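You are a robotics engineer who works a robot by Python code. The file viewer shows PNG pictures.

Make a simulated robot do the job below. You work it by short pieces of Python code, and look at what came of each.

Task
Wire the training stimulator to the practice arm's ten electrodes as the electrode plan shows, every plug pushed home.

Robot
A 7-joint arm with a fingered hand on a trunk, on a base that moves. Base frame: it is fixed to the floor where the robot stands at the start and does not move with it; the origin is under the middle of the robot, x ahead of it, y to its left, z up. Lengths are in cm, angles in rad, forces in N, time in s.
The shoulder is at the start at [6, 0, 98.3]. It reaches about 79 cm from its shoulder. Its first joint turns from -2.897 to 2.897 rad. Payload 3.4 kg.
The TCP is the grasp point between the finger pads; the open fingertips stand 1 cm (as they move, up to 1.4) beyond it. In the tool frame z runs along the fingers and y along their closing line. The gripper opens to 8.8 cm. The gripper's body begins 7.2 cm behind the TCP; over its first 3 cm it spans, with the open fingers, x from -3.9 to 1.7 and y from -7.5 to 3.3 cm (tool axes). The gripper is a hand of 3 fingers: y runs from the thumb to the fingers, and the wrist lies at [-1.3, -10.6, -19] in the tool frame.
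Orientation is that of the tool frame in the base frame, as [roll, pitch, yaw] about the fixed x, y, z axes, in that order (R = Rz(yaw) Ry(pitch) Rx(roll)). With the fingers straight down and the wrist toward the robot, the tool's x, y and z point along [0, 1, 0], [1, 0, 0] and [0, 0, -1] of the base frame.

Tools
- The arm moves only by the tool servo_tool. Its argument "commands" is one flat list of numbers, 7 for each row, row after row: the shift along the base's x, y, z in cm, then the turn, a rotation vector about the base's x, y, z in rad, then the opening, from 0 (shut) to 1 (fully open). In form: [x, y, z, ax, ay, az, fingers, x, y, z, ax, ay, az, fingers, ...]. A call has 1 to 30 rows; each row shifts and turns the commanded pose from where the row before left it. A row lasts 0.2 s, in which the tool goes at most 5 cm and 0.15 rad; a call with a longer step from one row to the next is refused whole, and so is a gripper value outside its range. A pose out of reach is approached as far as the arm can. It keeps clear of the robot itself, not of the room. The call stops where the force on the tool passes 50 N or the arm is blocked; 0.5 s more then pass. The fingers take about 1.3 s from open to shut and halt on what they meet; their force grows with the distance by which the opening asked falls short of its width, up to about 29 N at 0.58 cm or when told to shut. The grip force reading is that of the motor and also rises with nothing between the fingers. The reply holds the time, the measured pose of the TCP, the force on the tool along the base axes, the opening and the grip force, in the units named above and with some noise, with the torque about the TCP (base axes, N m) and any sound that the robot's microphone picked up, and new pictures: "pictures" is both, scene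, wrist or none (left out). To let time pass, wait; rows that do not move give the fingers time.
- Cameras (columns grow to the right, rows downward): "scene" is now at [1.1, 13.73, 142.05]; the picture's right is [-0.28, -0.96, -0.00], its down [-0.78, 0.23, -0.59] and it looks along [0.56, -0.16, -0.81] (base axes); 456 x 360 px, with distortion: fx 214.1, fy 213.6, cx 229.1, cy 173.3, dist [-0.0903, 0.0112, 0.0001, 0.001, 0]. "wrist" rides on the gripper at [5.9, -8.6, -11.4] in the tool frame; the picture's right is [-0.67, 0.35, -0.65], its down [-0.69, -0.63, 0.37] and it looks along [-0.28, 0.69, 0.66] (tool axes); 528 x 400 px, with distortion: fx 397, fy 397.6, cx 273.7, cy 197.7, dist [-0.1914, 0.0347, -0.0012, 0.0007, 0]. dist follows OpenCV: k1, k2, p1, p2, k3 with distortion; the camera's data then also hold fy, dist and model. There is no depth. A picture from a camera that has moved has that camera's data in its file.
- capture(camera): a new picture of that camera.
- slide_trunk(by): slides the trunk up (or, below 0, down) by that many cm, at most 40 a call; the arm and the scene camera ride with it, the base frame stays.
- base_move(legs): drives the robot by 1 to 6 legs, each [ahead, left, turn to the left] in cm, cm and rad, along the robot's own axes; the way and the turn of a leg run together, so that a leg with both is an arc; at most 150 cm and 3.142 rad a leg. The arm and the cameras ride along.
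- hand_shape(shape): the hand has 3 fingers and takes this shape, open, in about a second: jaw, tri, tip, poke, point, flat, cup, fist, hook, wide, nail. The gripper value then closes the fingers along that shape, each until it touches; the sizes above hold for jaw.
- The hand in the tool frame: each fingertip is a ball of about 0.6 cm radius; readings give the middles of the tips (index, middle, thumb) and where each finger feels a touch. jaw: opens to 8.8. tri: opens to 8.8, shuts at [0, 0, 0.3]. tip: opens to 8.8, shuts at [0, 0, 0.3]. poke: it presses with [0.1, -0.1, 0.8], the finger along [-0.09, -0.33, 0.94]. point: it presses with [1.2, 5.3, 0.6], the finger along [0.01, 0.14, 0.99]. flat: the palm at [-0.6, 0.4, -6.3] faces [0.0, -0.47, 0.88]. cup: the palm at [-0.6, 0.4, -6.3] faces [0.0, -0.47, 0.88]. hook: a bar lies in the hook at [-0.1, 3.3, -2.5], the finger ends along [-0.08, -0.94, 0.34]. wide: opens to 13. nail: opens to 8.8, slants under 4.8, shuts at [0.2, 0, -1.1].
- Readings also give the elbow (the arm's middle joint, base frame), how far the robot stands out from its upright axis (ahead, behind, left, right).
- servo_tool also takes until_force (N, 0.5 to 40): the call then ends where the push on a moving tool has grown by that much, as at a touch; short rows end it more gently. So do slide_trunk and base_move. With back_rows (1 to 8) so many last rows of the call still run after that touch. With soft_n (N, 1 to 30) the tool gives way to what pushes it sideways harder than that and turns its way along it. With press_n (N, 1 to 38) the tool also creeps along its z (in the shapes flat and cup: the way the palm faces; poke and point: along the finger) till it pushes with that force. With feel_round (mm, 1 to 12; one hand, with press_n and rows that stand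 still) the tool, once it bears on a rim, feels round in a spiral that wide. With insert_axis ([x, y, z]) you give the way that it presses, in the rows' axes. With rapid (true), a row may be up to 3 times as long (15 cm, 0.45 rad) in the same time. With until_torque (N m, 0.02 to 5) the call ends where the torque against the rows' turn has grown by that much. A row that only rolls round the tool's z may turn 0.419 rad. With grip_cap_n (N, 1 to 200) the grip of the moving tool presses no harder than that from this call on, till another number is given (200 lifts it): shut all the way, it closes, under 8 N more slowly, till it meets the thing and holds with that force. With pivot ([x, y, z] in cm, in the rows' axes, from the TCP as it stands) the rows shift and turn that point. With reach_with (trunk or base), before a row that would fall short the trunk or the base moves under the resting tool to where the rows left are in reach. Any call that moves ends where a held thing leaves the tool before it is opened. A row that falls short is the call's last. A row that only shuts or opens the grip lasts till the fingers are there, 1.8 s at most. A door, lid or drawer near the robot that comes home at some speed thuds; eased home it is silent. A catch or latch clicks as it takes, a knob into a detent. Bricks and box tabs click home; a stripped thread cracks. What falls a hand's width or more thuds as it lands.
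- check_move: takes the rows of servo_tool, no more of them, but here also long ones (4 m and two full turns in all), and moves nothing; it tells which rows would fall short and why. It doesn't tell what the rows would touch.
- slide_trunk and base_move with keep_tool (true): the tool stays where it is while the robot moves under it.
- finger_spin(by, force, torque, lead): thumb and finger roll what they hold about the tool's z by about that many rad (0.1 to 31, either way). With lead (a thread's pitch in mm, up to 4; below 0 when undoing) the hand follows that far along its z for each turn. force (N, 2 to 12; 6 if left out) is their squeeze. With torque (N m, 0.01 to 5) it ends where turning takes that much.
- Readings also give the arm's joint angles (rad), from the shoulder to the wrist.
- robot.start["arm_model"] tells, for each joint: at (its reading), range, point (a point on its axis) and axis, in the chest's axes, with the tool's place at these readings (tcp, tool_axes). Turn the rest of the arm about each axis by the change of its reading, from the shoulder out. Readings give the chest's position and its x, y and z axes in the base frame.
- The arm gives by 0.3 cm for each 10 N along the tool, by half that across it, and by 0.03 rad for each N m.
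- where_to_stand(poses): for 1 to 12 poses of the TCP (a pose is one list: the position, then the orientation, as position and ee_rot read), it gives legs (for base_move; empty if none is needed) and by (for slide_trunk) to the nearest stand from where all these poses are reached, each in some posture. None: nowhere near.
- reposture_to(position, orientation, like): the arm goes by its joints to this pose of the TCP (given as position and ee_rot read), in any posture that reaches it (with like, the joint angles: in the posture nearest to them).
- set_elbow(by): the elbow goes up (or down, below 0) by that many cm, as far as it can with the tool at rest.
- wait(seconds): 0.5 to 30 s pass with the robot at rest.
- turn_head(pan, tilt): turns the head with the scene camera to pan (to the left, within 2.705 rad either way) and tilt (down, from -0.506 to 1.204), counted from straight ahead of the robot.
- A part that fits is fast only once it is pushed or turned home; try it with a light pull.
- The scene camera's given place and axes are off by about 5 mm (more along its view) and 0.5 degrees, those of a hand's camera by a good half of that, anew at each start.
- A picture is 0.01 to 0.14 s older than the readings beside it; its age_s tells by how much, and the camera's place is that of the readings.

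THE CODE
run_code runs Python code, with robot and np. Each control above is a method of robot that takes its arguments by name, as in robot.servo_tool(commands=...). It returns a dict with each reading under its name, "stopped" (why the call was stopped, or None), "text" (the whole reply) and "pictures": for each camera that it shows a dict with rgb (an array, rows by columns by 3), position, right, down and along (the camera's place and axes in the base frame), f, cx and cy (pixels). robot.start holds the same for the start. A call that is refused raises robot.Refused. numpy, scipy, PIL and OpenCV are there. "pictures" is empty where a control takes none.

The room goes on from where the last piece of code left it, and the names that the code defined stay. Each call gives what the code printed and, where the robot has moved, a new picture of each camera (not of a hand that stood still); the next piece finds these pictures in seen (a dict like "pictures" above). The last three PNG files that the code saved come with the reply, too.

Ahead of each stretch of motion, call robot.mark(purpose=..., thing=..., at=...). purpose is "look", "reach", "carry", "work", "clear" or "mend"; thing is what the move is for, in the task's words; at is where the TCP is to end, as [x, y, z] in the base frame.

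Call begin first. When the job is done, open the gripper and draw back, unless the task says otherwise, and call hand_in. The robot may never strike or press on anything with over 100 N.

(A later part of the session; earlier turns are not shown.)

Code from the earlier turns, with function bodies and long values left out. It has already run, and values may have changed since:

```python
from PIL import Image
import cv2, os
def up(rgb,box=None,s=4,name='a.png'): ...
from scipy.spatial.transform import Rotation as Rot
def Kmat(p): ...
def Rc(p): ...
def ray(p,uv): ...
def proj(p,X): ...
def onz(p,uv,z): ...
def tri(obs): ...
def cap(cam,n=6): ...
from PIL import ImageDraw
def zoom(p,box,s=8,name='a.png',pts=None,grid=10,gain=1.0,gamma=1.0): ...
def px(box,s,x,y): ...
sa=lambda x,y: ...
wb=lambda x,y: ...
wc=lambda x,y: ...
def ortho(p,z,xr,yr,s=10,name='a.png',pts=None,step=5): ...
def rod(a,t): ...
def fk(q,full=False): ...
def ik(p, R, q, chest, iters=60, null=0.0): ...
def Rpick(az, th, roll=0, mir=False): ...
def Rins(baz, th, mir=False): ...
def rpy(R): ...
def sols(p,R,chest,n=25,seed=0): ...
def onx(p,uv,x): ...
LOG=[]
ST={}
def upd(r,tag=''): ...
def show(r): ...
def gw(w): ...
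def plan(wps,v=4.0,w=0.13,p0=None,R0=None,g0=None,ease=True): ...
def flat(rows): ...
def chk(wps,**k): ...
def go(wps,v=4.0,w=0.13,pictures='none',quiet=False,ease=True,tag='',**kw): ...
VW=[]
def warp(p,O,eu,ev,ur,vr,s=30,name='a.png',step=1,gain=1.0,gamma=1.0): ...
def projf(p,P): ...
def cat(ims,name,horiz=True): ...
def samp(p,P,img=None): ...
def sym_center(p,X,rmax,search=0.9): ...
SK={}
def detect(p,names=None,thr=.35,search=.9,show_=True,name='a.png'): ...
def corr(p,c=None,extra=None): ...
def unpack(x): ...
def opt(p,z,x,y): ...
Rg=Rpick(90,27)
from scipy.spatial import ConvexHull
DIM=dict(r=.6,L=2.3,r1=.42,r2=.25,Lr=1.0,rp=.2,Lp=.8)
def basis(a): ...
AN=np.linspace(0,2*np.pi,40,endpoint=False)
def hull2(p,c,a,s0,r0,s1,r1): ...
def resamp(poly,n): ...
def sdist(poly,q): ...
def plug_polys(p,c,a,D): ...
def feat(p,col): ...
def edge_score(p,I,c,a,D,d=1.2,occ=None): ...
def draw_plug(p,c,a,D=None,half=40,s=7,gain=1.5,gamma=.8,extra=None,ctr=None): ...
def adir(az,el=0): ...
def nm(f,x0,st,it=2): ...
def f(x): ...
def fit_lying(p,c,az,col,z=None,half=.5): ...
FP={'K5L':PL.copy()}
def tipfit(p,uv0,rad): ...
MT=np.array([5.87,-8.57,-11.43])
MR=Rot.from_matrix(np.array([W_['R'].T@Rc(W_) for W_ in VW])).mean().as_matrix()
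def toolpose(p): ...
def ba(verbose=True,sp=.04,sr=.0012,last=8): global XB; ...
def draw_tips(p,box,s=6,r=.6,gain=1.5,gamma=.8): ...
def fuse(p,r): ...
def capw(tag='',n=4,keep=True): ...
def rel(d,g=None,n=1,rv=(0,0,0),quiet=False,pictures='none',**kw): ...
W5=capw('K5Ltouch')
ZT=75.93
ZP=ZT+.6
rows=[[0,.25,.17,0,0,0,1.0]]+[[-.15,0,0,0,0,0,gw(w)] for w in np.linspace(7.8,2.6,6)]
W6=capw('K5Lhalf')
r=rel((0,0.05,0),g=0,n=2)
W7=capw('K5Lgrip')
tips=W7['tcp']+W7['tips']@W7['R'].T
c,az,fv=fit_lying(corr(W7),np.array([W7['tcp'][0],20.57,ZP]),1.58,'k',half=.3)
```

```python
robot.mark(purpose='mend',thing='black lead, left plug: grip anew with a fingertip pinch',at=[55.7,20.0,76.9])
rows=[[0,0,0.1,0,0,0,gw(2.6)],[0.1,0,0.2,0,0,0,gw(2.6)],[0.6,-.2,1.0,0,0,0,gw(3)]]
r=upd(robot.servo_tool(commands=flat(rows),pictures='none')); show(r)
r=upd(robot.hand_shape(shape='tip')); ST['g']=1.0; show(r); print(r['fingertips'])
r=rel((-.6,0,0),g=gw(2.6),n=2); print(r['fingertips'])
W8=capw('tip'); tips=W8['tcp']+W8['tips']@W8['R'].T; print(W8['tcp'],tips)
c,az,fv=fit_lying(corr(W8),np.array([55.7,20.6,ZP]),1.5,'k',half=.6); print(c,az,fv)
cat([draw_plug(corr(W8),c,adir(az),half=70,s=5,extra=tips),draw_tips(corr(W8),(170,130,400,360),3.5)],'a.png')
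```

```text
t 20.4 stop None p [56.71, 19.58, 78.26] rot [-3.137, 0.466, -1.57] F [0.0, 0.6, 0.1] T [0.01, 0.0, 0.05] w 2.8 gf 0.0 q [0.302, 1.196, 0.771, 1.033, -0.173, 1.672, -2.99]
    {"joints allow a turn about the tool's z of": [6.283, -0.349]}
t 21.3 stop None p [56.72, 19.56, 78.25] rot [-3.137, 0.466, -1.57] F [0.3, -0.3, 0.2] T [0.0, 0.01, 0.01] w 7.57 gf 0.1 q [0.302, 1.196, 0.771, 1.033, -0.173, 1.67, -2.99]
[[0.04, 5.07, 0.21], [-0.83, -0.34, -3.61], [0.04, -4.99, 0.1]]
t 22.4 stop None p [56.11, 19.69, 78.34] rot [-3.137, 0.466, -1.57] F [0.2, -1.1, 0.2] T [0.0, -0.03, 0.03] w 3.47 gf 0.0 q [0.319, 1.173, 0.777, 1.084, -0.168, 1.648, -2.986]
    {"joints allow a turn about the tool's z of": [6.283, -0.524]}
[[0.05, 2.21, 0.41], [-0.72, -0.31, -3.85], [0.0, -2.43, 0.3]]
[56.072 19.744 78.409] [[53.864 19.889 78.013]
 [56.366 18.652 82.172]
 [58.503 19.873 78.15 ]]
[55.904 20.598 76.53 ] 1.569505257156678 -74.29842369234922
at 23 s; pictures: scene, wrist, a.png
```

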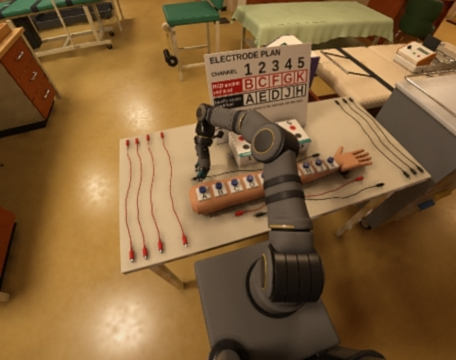

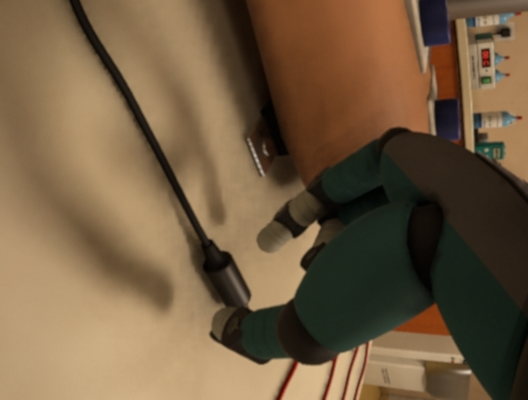

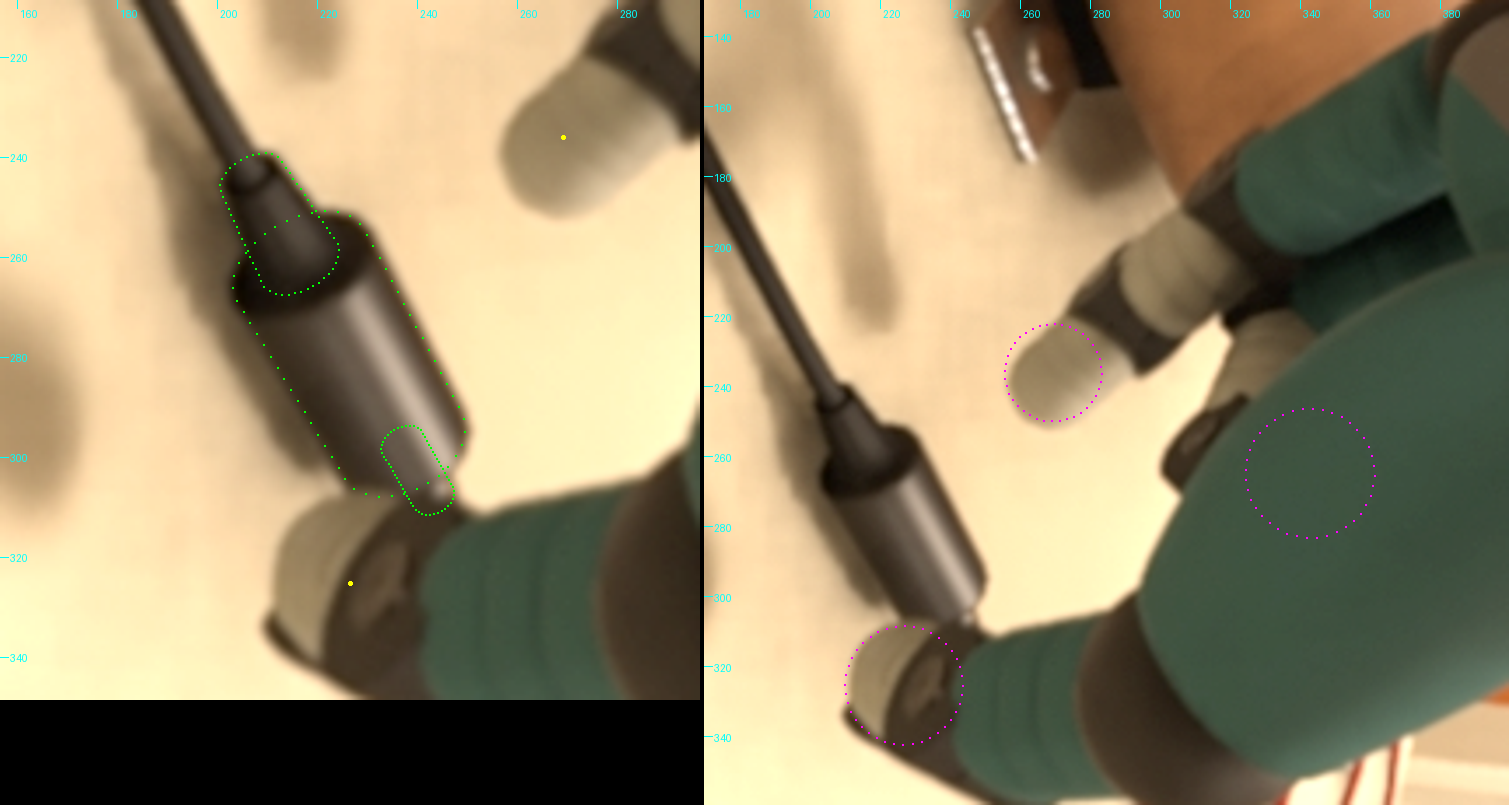

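```python
robot.mark(purpose='reach',thing='black lead, left plug',at=[55.8,20.35,76.9])
r=go([((55.8,20.35,77.5),Rg,gw(2.6))],v=1.0,quiet=True)
r=rel((0,0,-.9),n=6,until_force=2.0); print(r['fingertips'])
W9=capw('tipdown'); tips=W9['tcp']+W9['tips']@W9['R'].T; print(W9['tcp'],tips)
c,az,fv=fit_lying(corr(W9),np.array([55.9,20.6,ZP]),1.57,'k',half=.3); print(c,az,fv)
r=rel((0,0,0),g=0,n=1); print(r['fingertips'])
W10=capw('tipgrip'); tips=W10['tcp']+W10['tips']@W10['R'].T; print(W10['tcp'],tips)
cat([draw_plug(corr(W9),c,adir(az),half=70,s=5),draw_plug(corr(W10),c,adir(az),half=70,s=5,extra=tips)],'a.png')
```

```text
t 25.2 stop stopped in row 5: the force on the tool changed by as much as was asked; the commanded pose now lies on the row's line, as far along as the tool got p [55.7, 20.44, 77.01] rot [3.14, 0.475, -1.569] F [0.0, -0.3, 0.2] T [0.02, 0.04, 0.03] w 2.52 gf 0.1 q [0.307, 1.203, 0.771, 1.082, -0.173, 1.628, -2.993]
    {"joints allow a turn about the tool's z of": [6.283, -0.524], 'stopped in row 5': "the force on the tool changed by as much as was asked; the commanded pose now lies on the row's line, as far along as the tool got"}
[[0.08, 1.9, 0.41], [-0.77, -0.39, -3.98], [-0.02, -1.97, 0.29]]
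[55.728 20.384 77.068] [[53.826 20.495 76.672]
 [56.13  19.246 80.958]
 [57.697 20.539 76.815]]
[55.81  20.605 76.53 ] 1.5741706212549793 -65.98765971756816
t 26.8 stop None p [55.7, 20.44, 77.02] rot [3.14, 0.475, -1.569] F [-0.1, 0.0, -0.3] T [0.02, -0.01, -0.01] w 0.72 gf 13.0 q [0.307, 1.203, 0.771, 1.082, -0.173, 1.628, -2.993]
    {'mean force': [-0.26, -0.3, 0.43], 'touch': [[0.14, 0.56, 0.3], None, [-0.04, -0.79, 0.21]], "joints allow a turn about the tool's z of": [6.283, -0.524]}
[[0.13, 0.81, 0.29], [-0.66, -0.22, -4.48], [0.03, -1.1, 0.23]]
[55.731 20.384 77.073] [[54.92  20.399 76.758]
 [55.966 18.919 81.358]
 [56.831 20.466 76.852]]
at 27 s; pictures: scene, wrist, a.png
```

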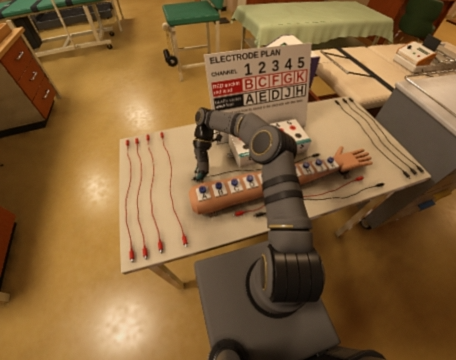

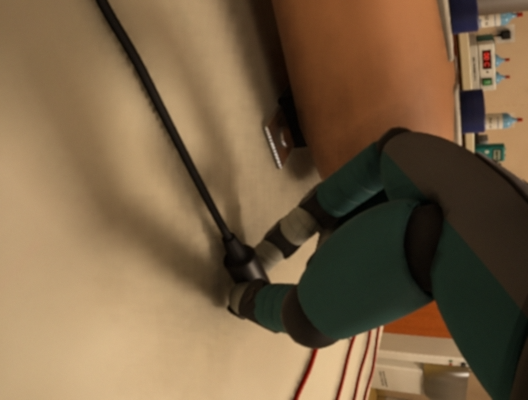

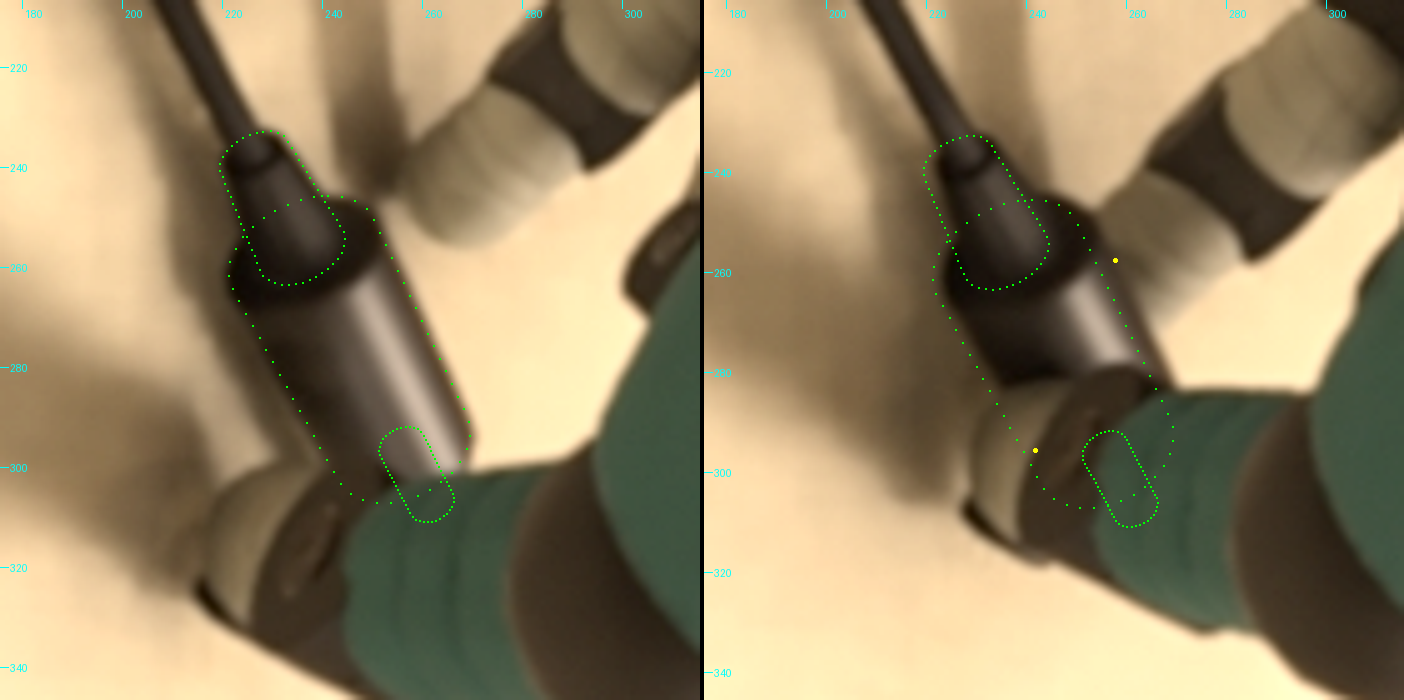

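```python
H=lambda az,t,roll=0:Rpick(az,t,roll)
print(np.abs(H(-90,-63)-Rins(-90,27)).max())
def toolcam(p):
    # camera expressed in the tool frame (calibrated)
    q=corr(p); tp,tR=p['tcp'],p['R']; o=dict(q); o['position']=tR.T@(q['position']-tp)
    for k in('right','down','along'): o[k]=tR.T@q[k]
    return o
def thumb_mask(p):
    # 1 where free, 0 where the thumb hides the plug
    q=toolcam(p); t=p['tips'][2]; m=np.ones(p['rgb'].shape[:2],np.float32)
    pts=[]
    for c,r_ in ((t,.66),(t+[0,-1.0,-1.5],.85),(t+[0,-2.2,-4.0],.85)):
        a,u,v=basis(c-q['position']); pts.append(projf(q,c+r_*(np.outer(np.cos(AN),u)+np.outer(np.sin(AN),v))))
    for i in range(2):
        P=np.r_[pts[i],pts[i+1]]; cv2.fillConvexPoly(m,P[ConvexHull(P).vertices].round().astype(np.int32),0)
    f=p['rgb'].astype(float); green=((f[...,1]>f[...,0]*1.05)&(f[...,1]>15)).astype(np.uint8); green=cv2.morphologyEx(green,cv2.MORPH_OPEN,np.ones((3,3)))
    m[cv2.dilate(green,np.ones((5,5)))>0]=0
    return cv2.GaussianBlur(m,(0,0),1.0)
def atool(th,yaw=0): return np.array([-np.cos(th)*np.cos(yaw),np.sin(yaw),np.sin(th)*np.cos(yaw)])
def fit_hand(p,col,th0,s0=0.15,verbose=True,wy=1.0):
    q=toolcam(p); I=feat(p,col); occ=thumb_mask(p); mid=(p['tips'][0]+p['tips'][2])/2
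    def dec(x):
        a=atool(x[3],x[4]); n=np.array([np.sin(x[3]),0,np.cos(x[3])]); return mid+a*x[0]+n*x[1]+np.array([0,x[2],0]),a
    def f(x):
        c,a=dec(x); return -edge_score(q,I,c,a,DIM,occ=occ)+wy*.5*((x[2]/.05)**2+(x[4]/.04)**2)+.5*(x[1]/.3)**2
    best=min((f([s,n,0,t,0]),s,n,t) for s in s0+np.arange(-.45,.46,.15) for n in np.arange(-.3,.46,.15) for t in th0+np.arange(-.45,.46,.15))
    x,fv=nm(f,[best[1],best[2],0,best[3],0],[.06,.06,.03,.06,.03]); c,a=dec(x)
    if verbose: print('in hand: s %.2f n %.2f y %.2f th %.1f yaw %.1f score %.1f'%(x[0],x[1],x[2],np.degrees(x[3]),np.degrees(x[4]),-fv),'c',c,'tip',c+a*(DIM['L']/2+DIM['Lp']))
    im=draw_plug(q,c,a,half=55,s=6,ctr=np.array([248,268]),gain=1.7,gamma=.7)
    return c,a,im
c_,a_,im0=fit_hand(W10,'k',np.radians(27))
robot.mark(purpose='carry',thing='black lead, left plug, to black socket 1',at=[61.1,0,84.2])
r=go([((56.3,19.3,80.5),Rg,0)],v=2.0); print(r['fingertips'])
W11=capw('lift',keep=False); c_,a_,im1=fit_hand(W11,'k',np.radians(27))
cat([im0,im1],'a.png')
```

```text
1.1102230246251565e-16
in hand: s 0.00 n 0.03 y -0.01 th 25.5 yaw 0.7 score 44.9 c [ 0.088 -0.157  0.288] tip [-1.694 -0.133  1.139]
t 27.8 stop None p [56.28, 19.27, 80.4] rot [3.141, 0.474, -1.569] F [-0.1, -0.7, 0.0] T [0.0, 0.03, 0.04] w 0.75 gf 12.9 q [0.33, 1.145, 0.791, 1.066, -0.155, 1.702, -2.985]
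    {'touch': [[0.17, 0.58, 0.31], None, [-0.04, -0.73, 0.18]], "joints allow a turn about the tool's z of": [6.283, -0.524]}
   rows 2 err [-0.02 -0.03 -0.1 ] [0.003 0.001 0.002]
[[0.13, 0.81, 0.29], [-0.67, -0.26, -4.92], [0.03, -1.1, 0.23]]
in hand: s -0.00 n 0.06 y -0.00 th 26.8 yaw 0.2 score 67.7 c [ 0.109 -0.146  0.311] tip [-1.654 -0.138  1.203]
at 28 s; pictures: scene, wrist, a.png
```

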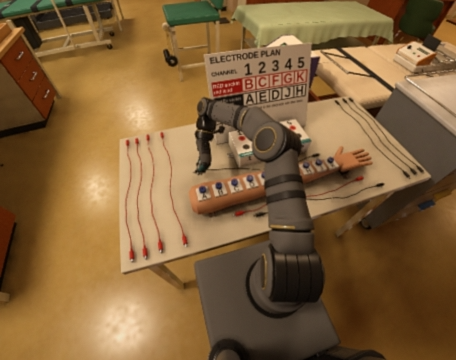

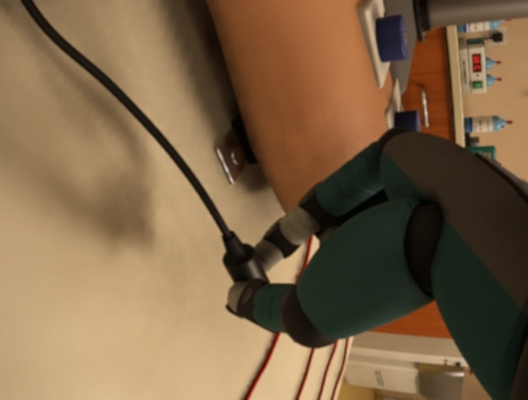

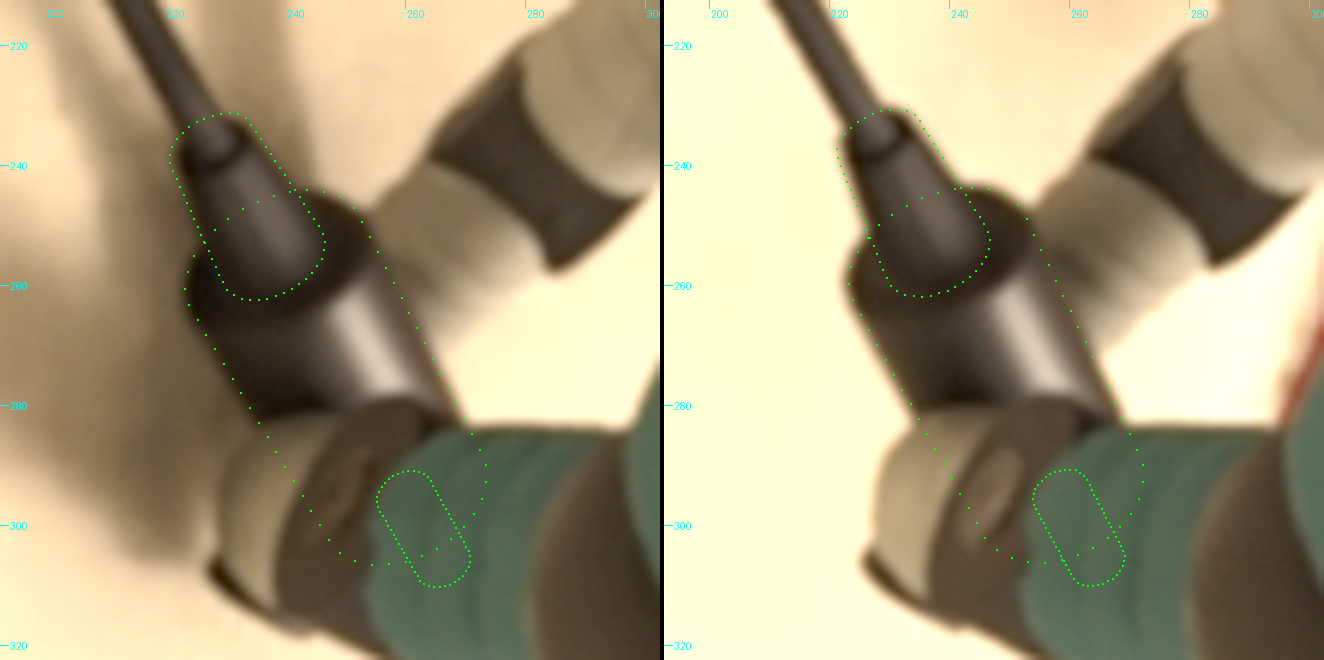

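```python
HP={'c':c_,'a':a_}
def tip_t(): return HP['c']+HP['a']*(DIM['L']/2+DIM['Lp'])
def tcp_for(sock,R,h): return SK[sock]+[0,0,h]-R@tip_t()
Ri=H(-90,-63)
wp=[((56.8,14,86),H(60,12),0),((57.5,8,90),H(0,-18),0),((59.5,2.5,90.5),H(-55,-46),0),(tcp_for('b1',Ri,4.2),Ri,0)]
c=chk(wp)
if 'every row' in c['text']:
    r=go(wp); print(r['fingertips'],r['elbow'])
    W12=capw('b1hover'); c_,a_,im1=fit_hand(W12,'k',np.radians(27))
    W12['obs'],im=detect(corr(W12),search=.6,thr=.1)
    cat([im1,im],'a.png',False)
    S3=cap('scene'); zoom(S3,(170,90,380,230),6,'b.png',gain=1.3)
```

```text
28 every row is in reach
fingertips at the last pose, as now bent (base frame): [[62.1, -0.1, 88.5], [61.1, -5.1, 90.2], [60.2, -0.2, 88.5]]
t 33.8 stop None p [61.25, -0.54, 88.64] rot [-3.132, -1.103, 1.565] F [0.0, -0.1, -0.3] T [-0.01, 0.03, -0.02] w 0.76 gf 13.4 q [0.967, 0.798, 0.459, 1.602, 1.075, 1.059, -0.934]
    {'touch': [[0.13, 0.5, 0.31], None, [0.11, -0.75, 0.19]], "joints allow a turn about the tool's z of": [2.094, -1.396]}
   rows 28 err [ 0.05  -0.202  0.025] [0.003 0.004 0.003]
[[0.13, 0.81, 0.29], [-0.67, -0.26, -4.92], [0.12, -1.12, 0.18]] [27.27, -8.21, 114.51]
in hand: s 0.03 n 0.10 y 0.01 th 27.0 yaw -0.2 score 61.8 c [ 0.149 -0.143  0.337] tip [-1.612 -0.149  1.232]
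at 34 s; pictures: scene, wrist, a.png, b.png
```

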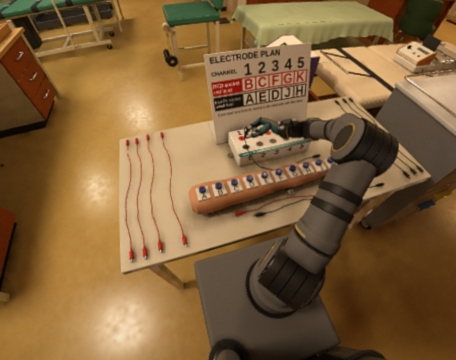

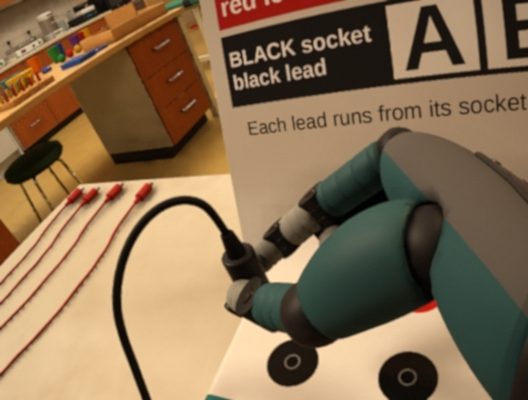

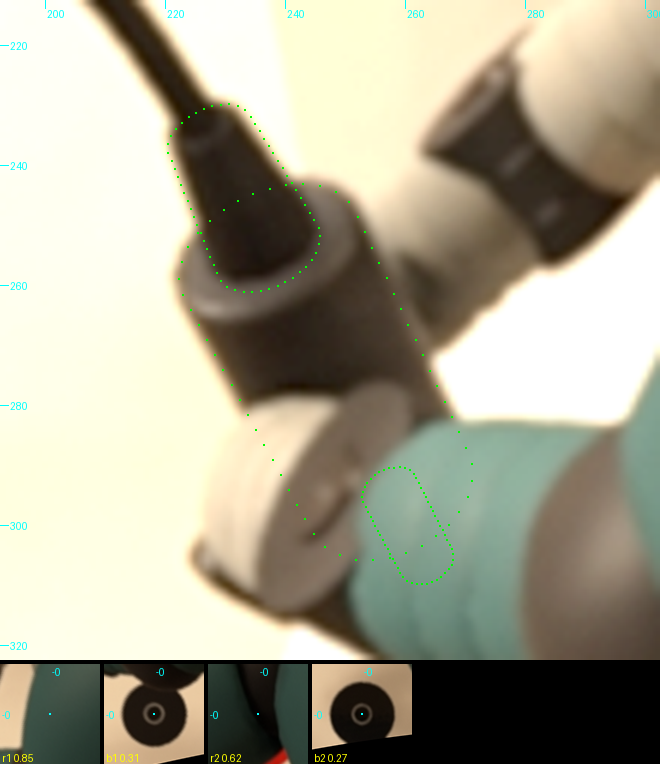

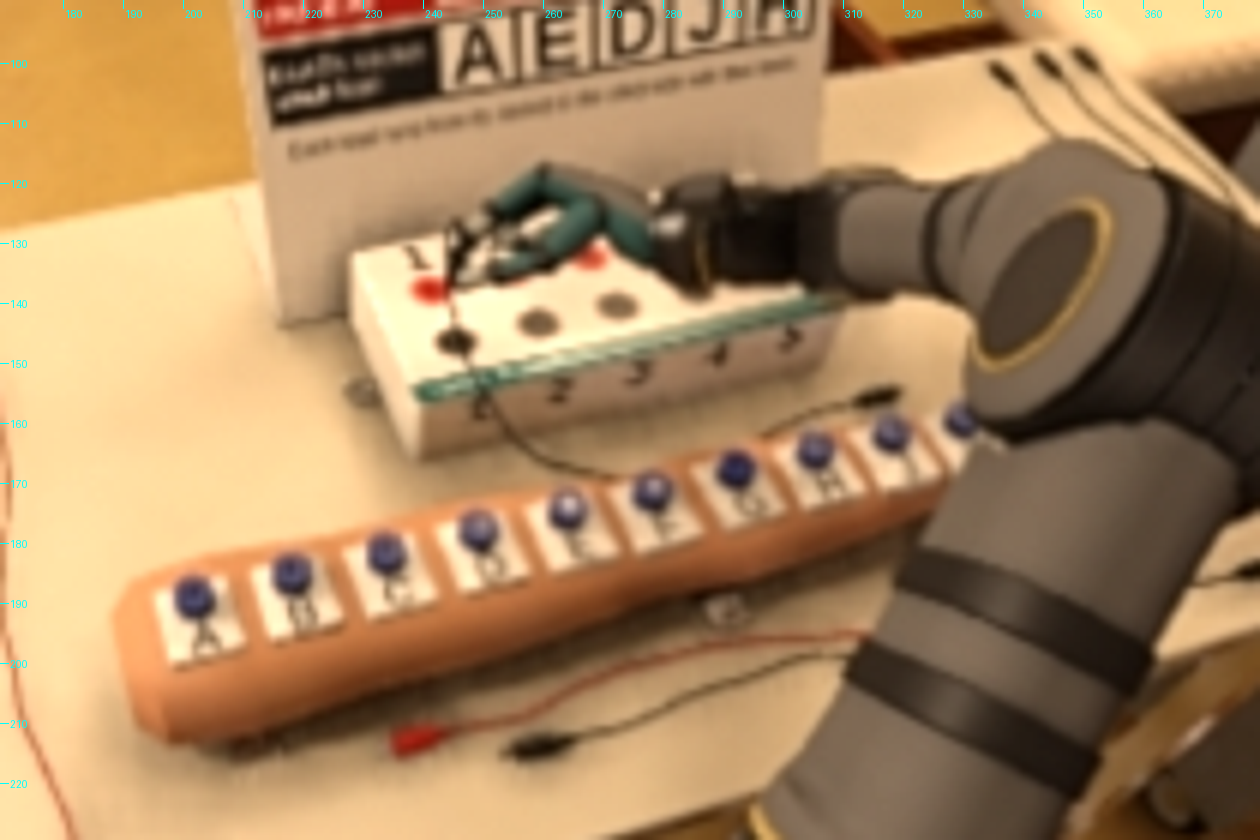

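```python
def detect(p,names=None,thr=.35,search=.9,rm=None):
    out={};ims=[]
    for n in (names or SK):
        uv=projf(p,SK[n])[0]; H_,Wd=p['rgb'].shape[:2]
        d=SK[n]-p['position']
        if not(8<uv[0]<Wd-8 and 8<uv[1]<H_-8) or (d@p['along'])/np.linalg.norm(d)<.6: continue
        rmax=rm or (1.7 if (len(n)==2 and np.linalg.norm(d)>27) else .7)
        uv2,c,xy=sym_center(p,SK[n],rmax,search)
        im=warp(p,np.r_[xy,SK[n][2]],[0,-1,0],[-1,0,0],(-2,2),(-2,2),25,None,step=10,gain=1.3,gamma=.8); ImageDraw.Draw(im).text((2,88),'%s %.2f'%(n,c),fill=(0,255,0) if c<thr else (255,255,0)); ims.append(im)
        if c<thr: out[n]=uv2
    return out,(cat(ims,None) if ims else Image.new('RGB',(10,10)))
W12['obs'],im=detect(corr(W12),['b1','b2'],search=.45,thr=.3); print(W12['obs'])
ba(sp=.06,sr=.0015)
c_,a_,im1=fit_hand(W12,'k',np.radians(27)); HP.update(c=c_,a=a_)
q=corr(W12); s_=onz(q,W12['obs']['b1'],SK['b1'][2]); pin=W12['tcp']+W12['R']@tip_t(); print('socket',s_,'pin',pin,'axis',W12['R']@HP['a'])
warp(q,s_,[0,-1,0],[-1,0,0],(-1.5,1.5),(-1.5,1.5),150,'a.png',step=.2,gain=2,gamma=.7)
```

```text
{'b1': array([291.8  , 361.153]), 'b2': array([407.024, 376.651])}
cost 5.79707403016951 185
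XB [60.92  -0.082 82.357  0.016  5.504  4.807 45.202 19.624  0.019  5.201 85.619 85.514 85.199 85.206 84.985 84.627 84.748 84.574 84.269 83.813]
sd [0.123 0.136 0.164 0.004 0.019 0.038 0.089 0.085 0.003 0.012 0.138 0.126]
w [-0.104 -0.051 -0.105  0.002  0.004  0.002] [0.087 0.097 0.14  0.003 0.003 0.002]
s [ 0.153  0.215  0.693 -0.001  0.003 -0.006]
{'K5L': array([53.447, 20.432, 76.383])} [0.092 0.115 0.15 ]
start 10 [-0.08   0.165] [0.099 0.079]
start 15 [ 0.132 -0.16 ] [0.106 0.16 ]
mid 7 [0.25  0.005] [0.094 0.151]
K5Lpre 2 [-0.322  0.066] [0.181 0.033]
K5Lnear 1 [ 0.36  -0.612] [0. 0.]
b1hover 2 [-0.422 -0.079] [0.143 0.098]
in hand: s 0.04 n 0.25 y 0.01 th 26.9 yaw -0.2 score 62.6 c [ 0.207 -0.145  0.475] tip [-1.555 -0.153  1.368]
socket [60.924 -0.096 82.357] pin [61.115  0.014 86.548] axis [-0.007  0.001 -1.   ]
at 34 s; pictures: a.png
```

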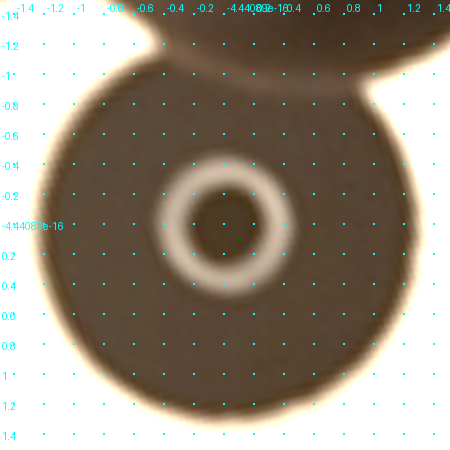

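```python
robot.mark(purpose='work',thing='black lead plug into black socket 1',at=[61.05,-0.6,83.65])
d=s_-pin; print(d)
rows=[[d[0]*.6,d[1]*.6,-1.6,0,0,0,0],[d[0]*.4,d[1]*.4,-1.4,0,0,0,0],[0,0,-.6,0,0,0,0]]+[[0,0,-.2,0,0,0,0]]*8
r=upd(robot.servo_tool(commands=flat(rows),pictures='none',until_force=4)); show(r); print(r['fingertips'])
W13=capw('b1touch',keep=False); c_,a_,im1=fit_hand(W13,'k',np.radians(27))
print('pin',W13['tcp']+W13['R']@tip_t(),W13['tcp'])
o,im=detect(corr(W13),['b2','r1','r2'],search=.45,thr=.3)
for n in o: print(n,onz(corr(W13),o[n],SK[n][2])-SK[n])
cat([im1,zoom(W13,(170,200,450,400),3.3,None,gain=1.3,pts=projf(corr(W13),SK['b1']))],'a.png')
```

```text
[-0.192 -0.11  -4.191]
t 37.2 stop stopped in row 10: the force on the tool changed by as much as was asked; the commanded pose now lies on the row's line, as far along as the tool got p [61.12, -0.59, 84.11] rot [-3.135, -1.105, 1.568] F [0.4, -0.7, 1.2] T [0.02, 0.01, 0.0] w 0.69 gf 26.1 q [0.96, 0.913, 0.445, 1.58, 1.075, 1.03, -1.023]
    {'touch': [[0.06, 0.6, 0.33], None, [0.1, -0.69, 0.14]], "joints allow a turn about the tool's z of": [2.269, -1.396], 'stopped in row 10': "the force on the tool changed by as much as was asked; the commanded pose now lies on the row's line, as far along as the tool got"}
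[[0.13, 0.81, 0.29], [-0.67, -0.26, -4.92], [0.19, -1.02, 0.23]]
in hand: s -0.03 n 0.21 y 0.02 th 25.9 yaw -2.6 score 62.1 c [ 0.278 -0.088  0.441] tip [-1.497 -0.177  1.303]
pin [60.971 -0.052 82.111] [61.13  -0.577 84.114]
at 37 s; pictures: scene, wrist, a.png
```

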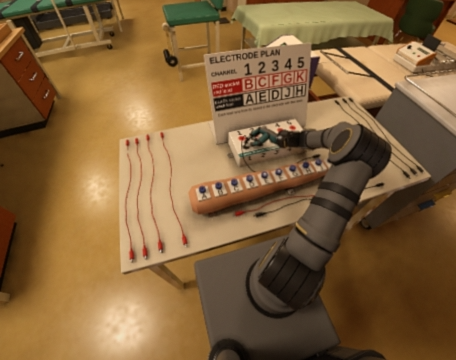

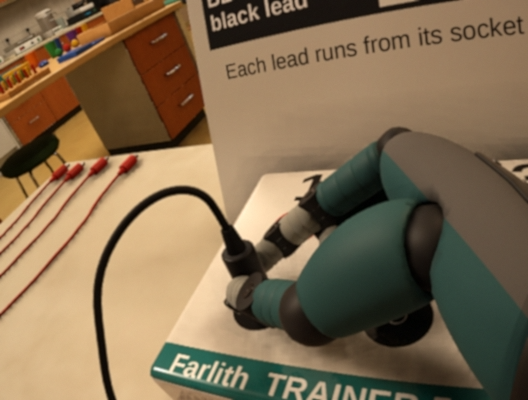

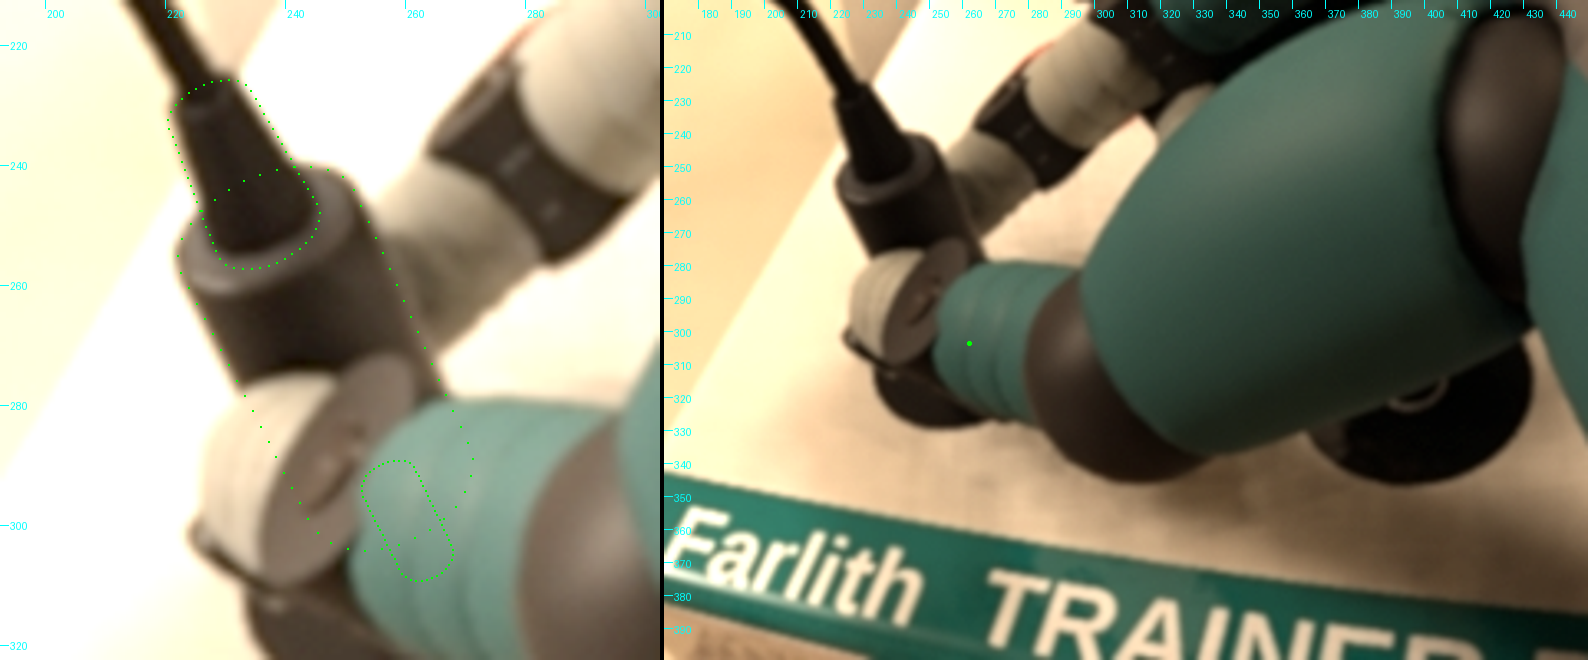

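```python
for i in range(5):
    r=rel((0,0,-.2),n=1,quiet=True); print(r['position'],r['wrist_force'],r['torque'],r['grip_width'],r['grasp_force'],r['fingertips'][0],r['fingertips'][2],r.get('touch'),[ (k,v) for k,v in r.items() if 'sound' in k or 'heard' in k or 'micro' in k])
    if r['wrist_force'][2]>14: break
print(r['text'])
W14=capw('b1push',keep=False); c_,a_,im1=fit_hand(W14,'k',np.radians(27))
print('pin',W14['tcp']+W14['R']@(c_+a_*1.975),W14['tcp'])
cat([im1,zoom(W14,(170,200,450,400),3.3,None,gain=1.3,pts=projf(corr(W14),SK['b1']))],'a.png')
```

```text
[61.15, -0.53, 84.05] [-0.6, -0.2, 3.5] [-0.01, 0.01, -0.02] 0.73 27.2 [0.13, 0.81, 0.29] [0.19, -1.02, 0.23] [[0.21, 0.61, 0.31], None, [0.19, -0.68, 0.22]] []
[61.16, -0.48, 84.01] [-0.4, -0.7, 7.2] [0.01, 0.0, -0.02] 0.67 29.4 [0.13, 0.81, 0.29] [0.19, -1.02, 0.23] [[0.09, 0.64, 0.28], None, [0.24, -0.74, 0.22]] []
[61.11, -0.48, 83.91] [0.2, -0.4, 9.6] [0.06, -0.04, 0.02] 0.68 29.3 [0.13, 0.81, 0.29] [0.29, -0.95, 0.23] [[0.05, 0.61, 0.27], None, [0.21, -0.72, 0.22]] []
[61.17, -0.54, 83.94] [1.9, -1.1, 11.5] [0.03, 0.0, 0.01] 0.68 28.9 [0.13, 0.81, 0.29] [0.29, -0.95, 0.23] [[0.17, 0.59, 0.29], None, [0.34, -0.63, 0.24]] []
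[61.15, -0.57, 83.66] [0.5, -1.3, 17.3] [0.07, 0.01, -0.02] 0.7 29.1 [0.13, 0.81, 0.29] [0.43, -0.93, 0.22] [[0.12, 0.62, 0.35], None, [0.41, -0.6, 0.23]] []
t: 39.9
position: [61.15, -0.57, 83.66]
ee_rot: [3.136, -1.109, 1.579]
wrist_force: [0.5, -1.3, 17.3]
torque: [0.07, 0.01, -0.02]
grip_width: 0.7
grasp_force: 29.1
shape: tip
fingertips: [[0.13, 0.81, 0.29], [-0.72, -0.19, -4.97], [0.43, -0.93, 0.22]]
touch: [[0.12, 0.62, 0.35], -, [0.41, -0.6, 0.23]]
joint angles: [0.958, 0.934, 0.443, 1.566, 1.077, 1.031, -1.031]
elbow: [28.51, -9.66, 111.38]
joints allow a turn about the tool's z of: [2.269, -1.396]
trunk travel left (down, up): [-45.7, 13.3]
robot x, y, heading: [8.31, 7.7, 0.0]
stands out: [56.5, 27.6, 27.9, 31.8]
chest position: [8.25, 7.94, 98.38]
chest axes: [[1.0, 0.0, 0.0014], [0.0, 1.0, 0.0], [-0.0014, 0.0, 1.0]]
head pan, tilt: [-0.283, 0.944]
in hand: s -0.25 n 0.19 y 0.03 th 31.0 yaw -0.6 score 64.2 c [ 0.592 -0.032  0.293] tip [-1.101 -0.051  1.31 ]
pin [61.132  0.11  82.165] [61.181 -0.571 83.735]
at 40 s; pictures: scene, wrist, a.png
```

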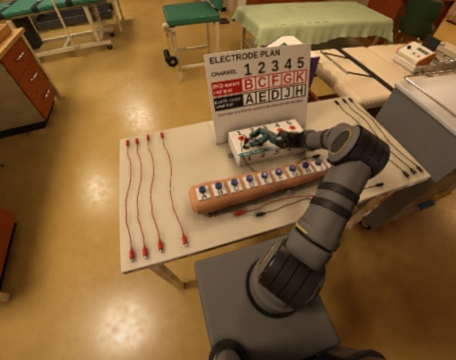

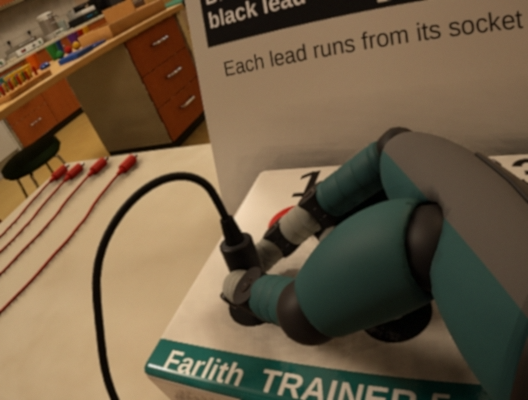

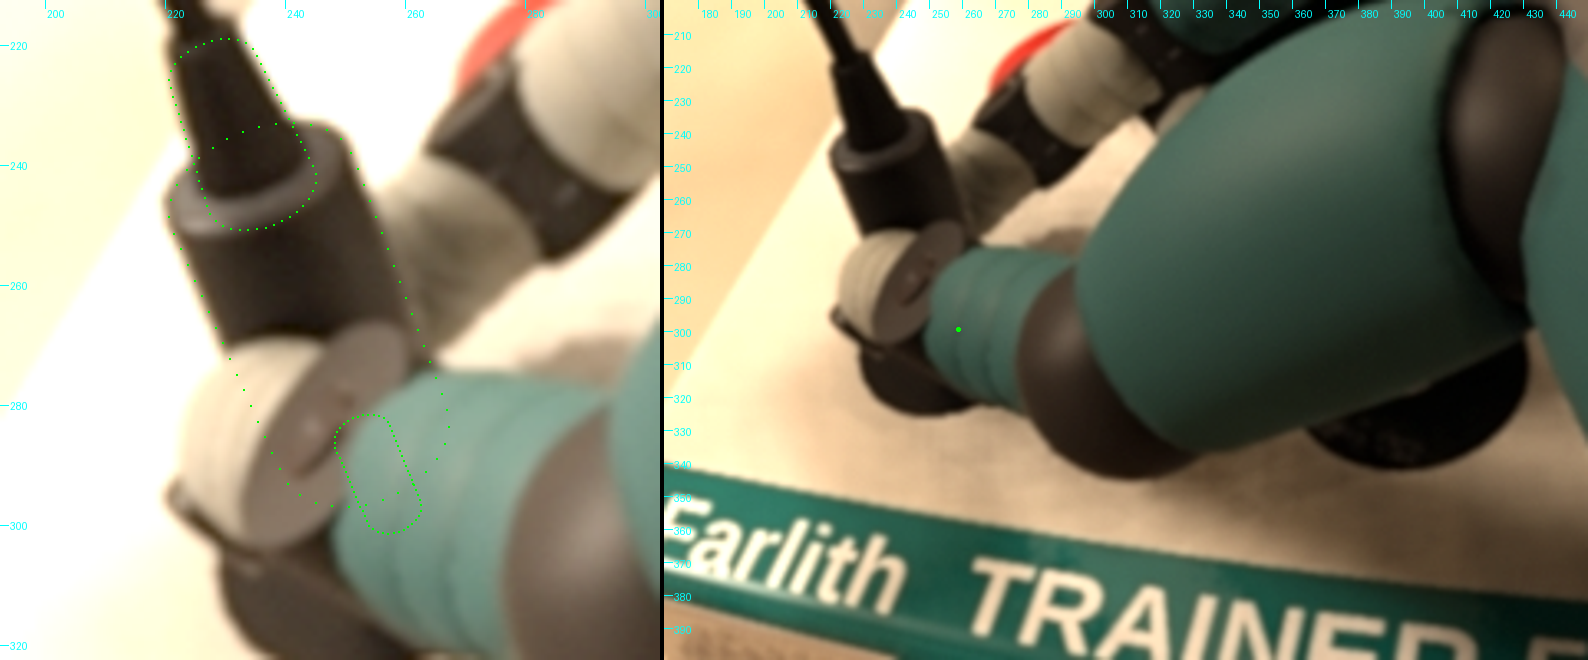

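```python
r=rel((0,0,.5),n=2); print(r['fingertips'])
W15=capw('b1light',8,keep=False); c_,a_,im1=fit_hand(W15,'k',np.radians(29),s0=-.2); HP.update(c=c_,a=a_)
cw=W15['tcp']+W15['R']@c_; aw=W15['R']@a_; print('pin',cw+aw*1.975,aw,W15['tcp'])
S4=cap('scene',12)
ring=lambda n,r_:SK[n]+r_*np.c_[np.cos(AN),np.sin(AN),0*AN]
cat([draw_plug(corr(S4),cw,aw,half=18,s=20,gain=1.2,gamma=.8,extra=ring('b1',1.25)),zoom(S4,(226,122,262,158),20,None,gain=1.2,gamma=.8)],'a.png')
zoom(corr(W15),(205,205,445,355),6,'b.png',gain=1.6,gamma=.7,pts=projf(corr(W15),np.r_[ring('b1',1.25),ring('b1',.28),ring('b2',1.25),[cw+aw*1.975]]))
```

```text
t 40.6 stop None p [61.08, -0.56, 83.88] rot [-3.141, -1.105, 1.572] F [0.2, -0.6, 8.3] T [0.01, 0.02, 0.01] w 0.73 gf 29.3 q [0.96, 0.923, 0.445, 1.574, 1.077, 1.03, -1.028]
    {'touch': [[0.12, 0.63, 0.34], None, [0.2, -0.58, 0.25]], "joints allow a turn about the tool's z of": [2.269, -1.396]}
[[0.13, 0.81, 0.29], [-0.72, -0.19, -4.97], [0.23, -1.05, 0.1]]
in hand: s -0.22 n 0.20 y 0.02 th 28.3 yaw -2.0 score 63.0 c [ 0.471 -0.091  0.262] tip [-1.266 -0.161  1.199]
pin [61.001 -0.085 82.226] [-0.035  0.028 -0.999] [61.162 -0.587 83.896]
at 41 s; pictures: scene, wrist, a.png, b.png
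```

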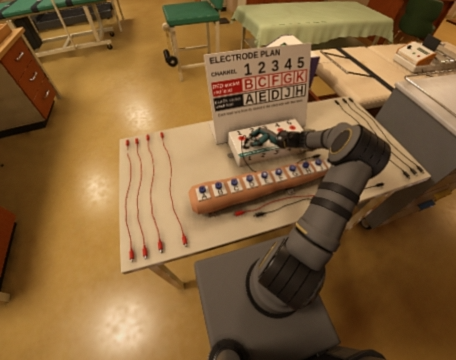

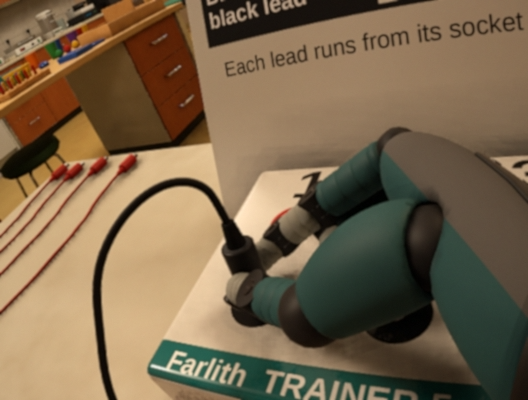

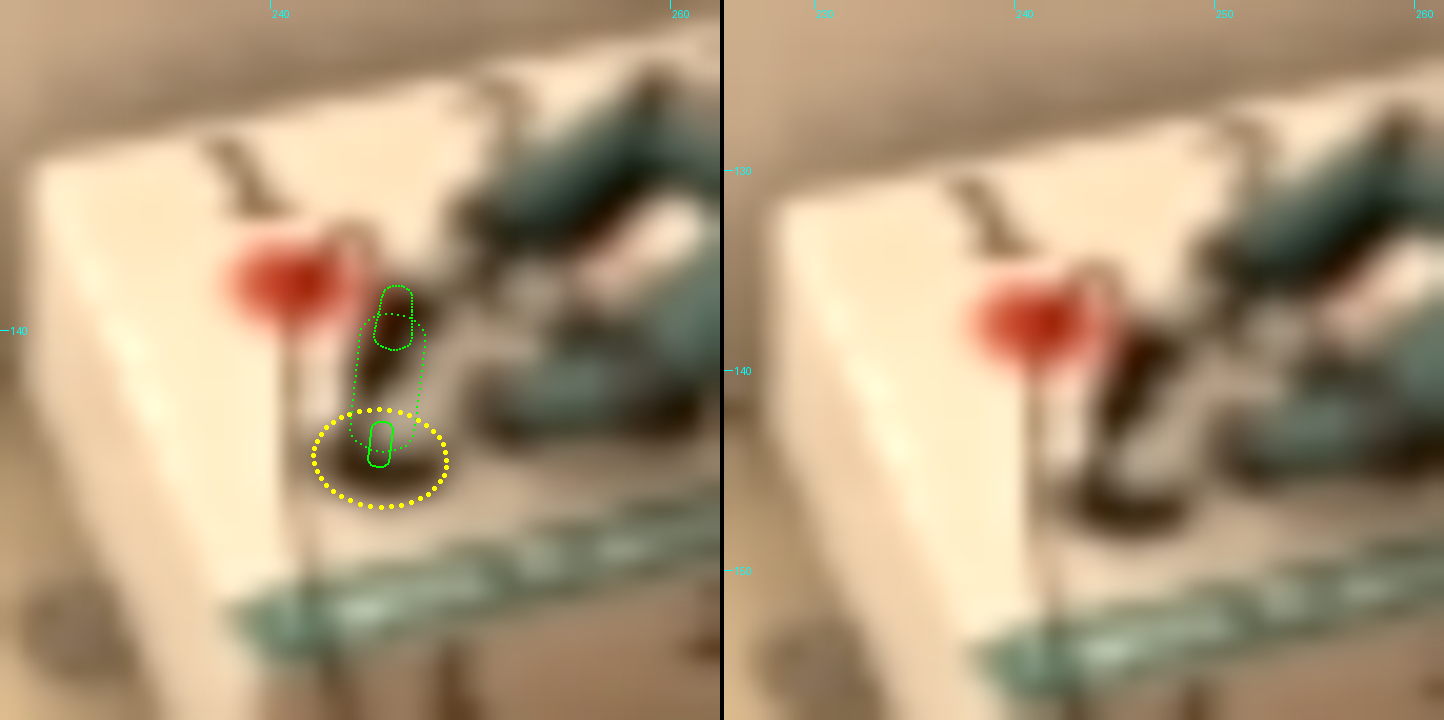

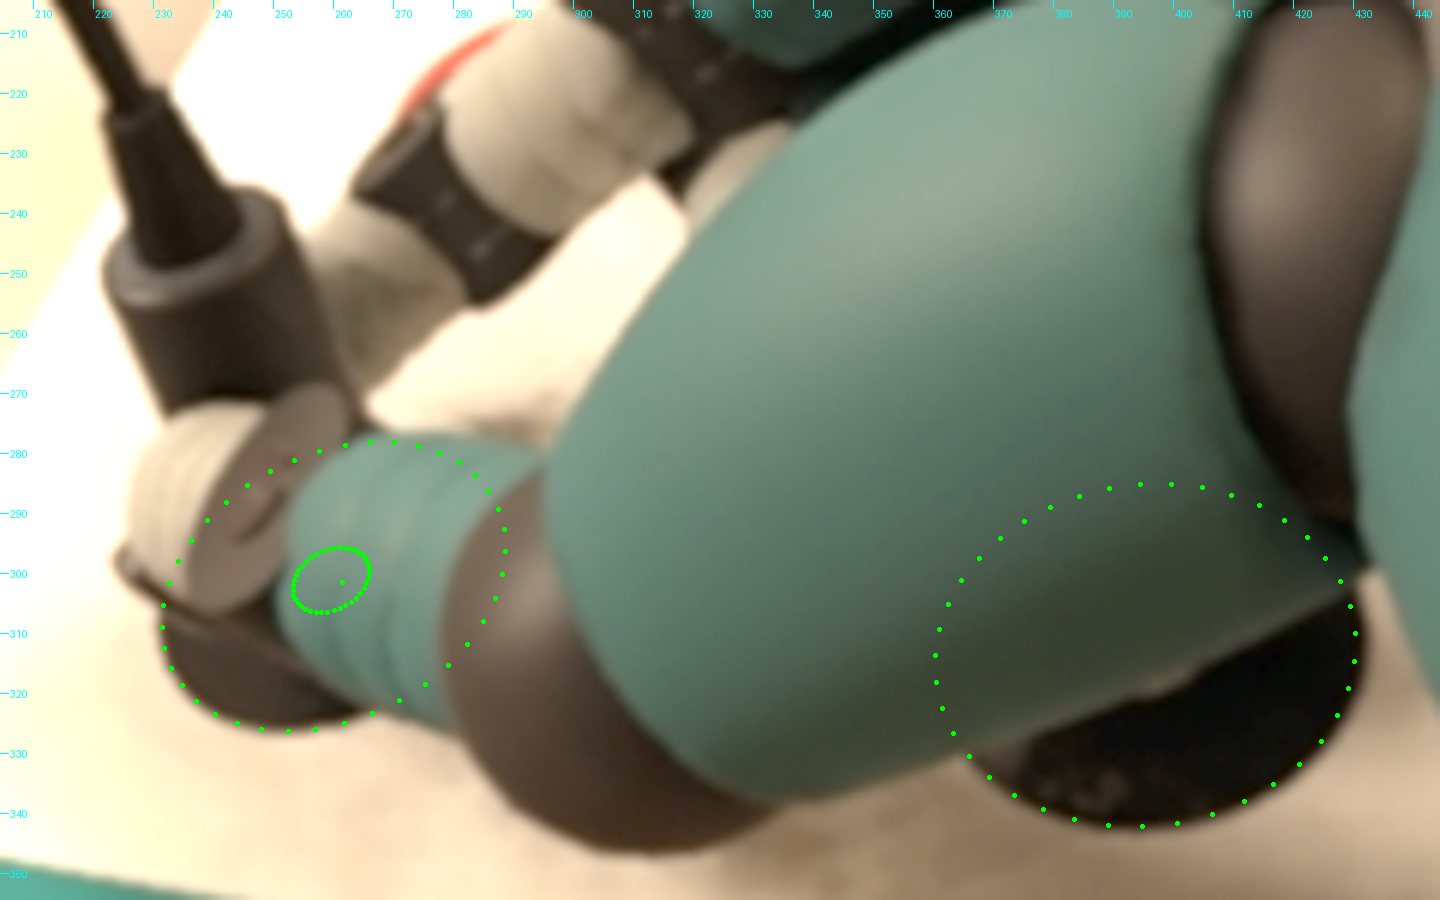

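```python
rows=[[0,0,0,0,0,0,0]]*5
r=upd(robot.servo_tool(commands=flat(rows),pictures='none',press_n=14,feel_round=3,insert_axis=[0,0,-1])); print(r['text'])
W16=capw('b1feel',6,keep=False); c_,a_,im1=fit_hand(W16,'k',np.radians(29),s0=-.2); HP.update(c=c_,a=a_)
cw=W16['tcp']+W16['R']@c_; aw=W16['R']@a_; print('pin',cw+aw*1.975,aw,W16['tcp'])
cat([im1,zoom(corr(W16),(205,205,355,355),4.4,None,gain=1.6,gamma=.7,pts=projf(corr(W16),np.r_[ring('b1',1.25),ring('b1',.28),[cw+aw*1.975]]))],'a.png')
```

```text
t: 57.9
position: [61.15, -0.58, 83.25]
ee_rot: [3.127, -1.111, 1.59]
wrist_force: [-1.6, 0.2, 4.6]
mean force: [-0.86, -0.54, 5.8]
torque: [-0.01, -0.03, 0.01]
grip_width: 0.72
grasp_force: 29.3
shape: tip
fingertips: [[0.13, 0.64, 0.31], [-0.72, -0.19, -4.97], [0.16, -1.09, 0.22]]
touch: [[0.07, 0.38, 0.17], -, [0.18, -0.81, 0.24]]
joint angles: [0.962, 0.942, 0.447, 1.564, 1.073, 1.03, -1.04]
elbow: [28.35, -9.69, 111.34]
joints allow a turn about the tool's z of: [2.269, -1.222]
the tool went since the first touch: [0.02, -0.04, -0.54]
trunk travel left (down, up): [-45.7, 13.3]
robot x, y, heading: [8.3, 7.7, 0.0]
stands out: [56.5, 27.6, 27.9, 31.8]
chest position: [8.3, 7.95, 98.34]
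chest axes: [[1.0, 0.0001, 0.0008], [-0.0001, 1.0, 0.0], [-0.0008, 0.0, 1.0]]
head pan, tilt: [-0.283, 0.944]
heard: snap
stopped in row 5: it sank and bears again, or is held from two sides; the commanded pose is now the measured one
in hand: s -0.16 n 0.21 y 0.01 th 26.2 yaw -1.5 score 61.8 c [ 0.381 -0.207  0.378] tip [-1.391 -0.26   1.249]
pin [60.931 -0.049 81.553] [-0.021 -0.004 -1.   ] [61.183 -0.548 83.356]
at 58 s; pictures: scene, wrist, a.png
```

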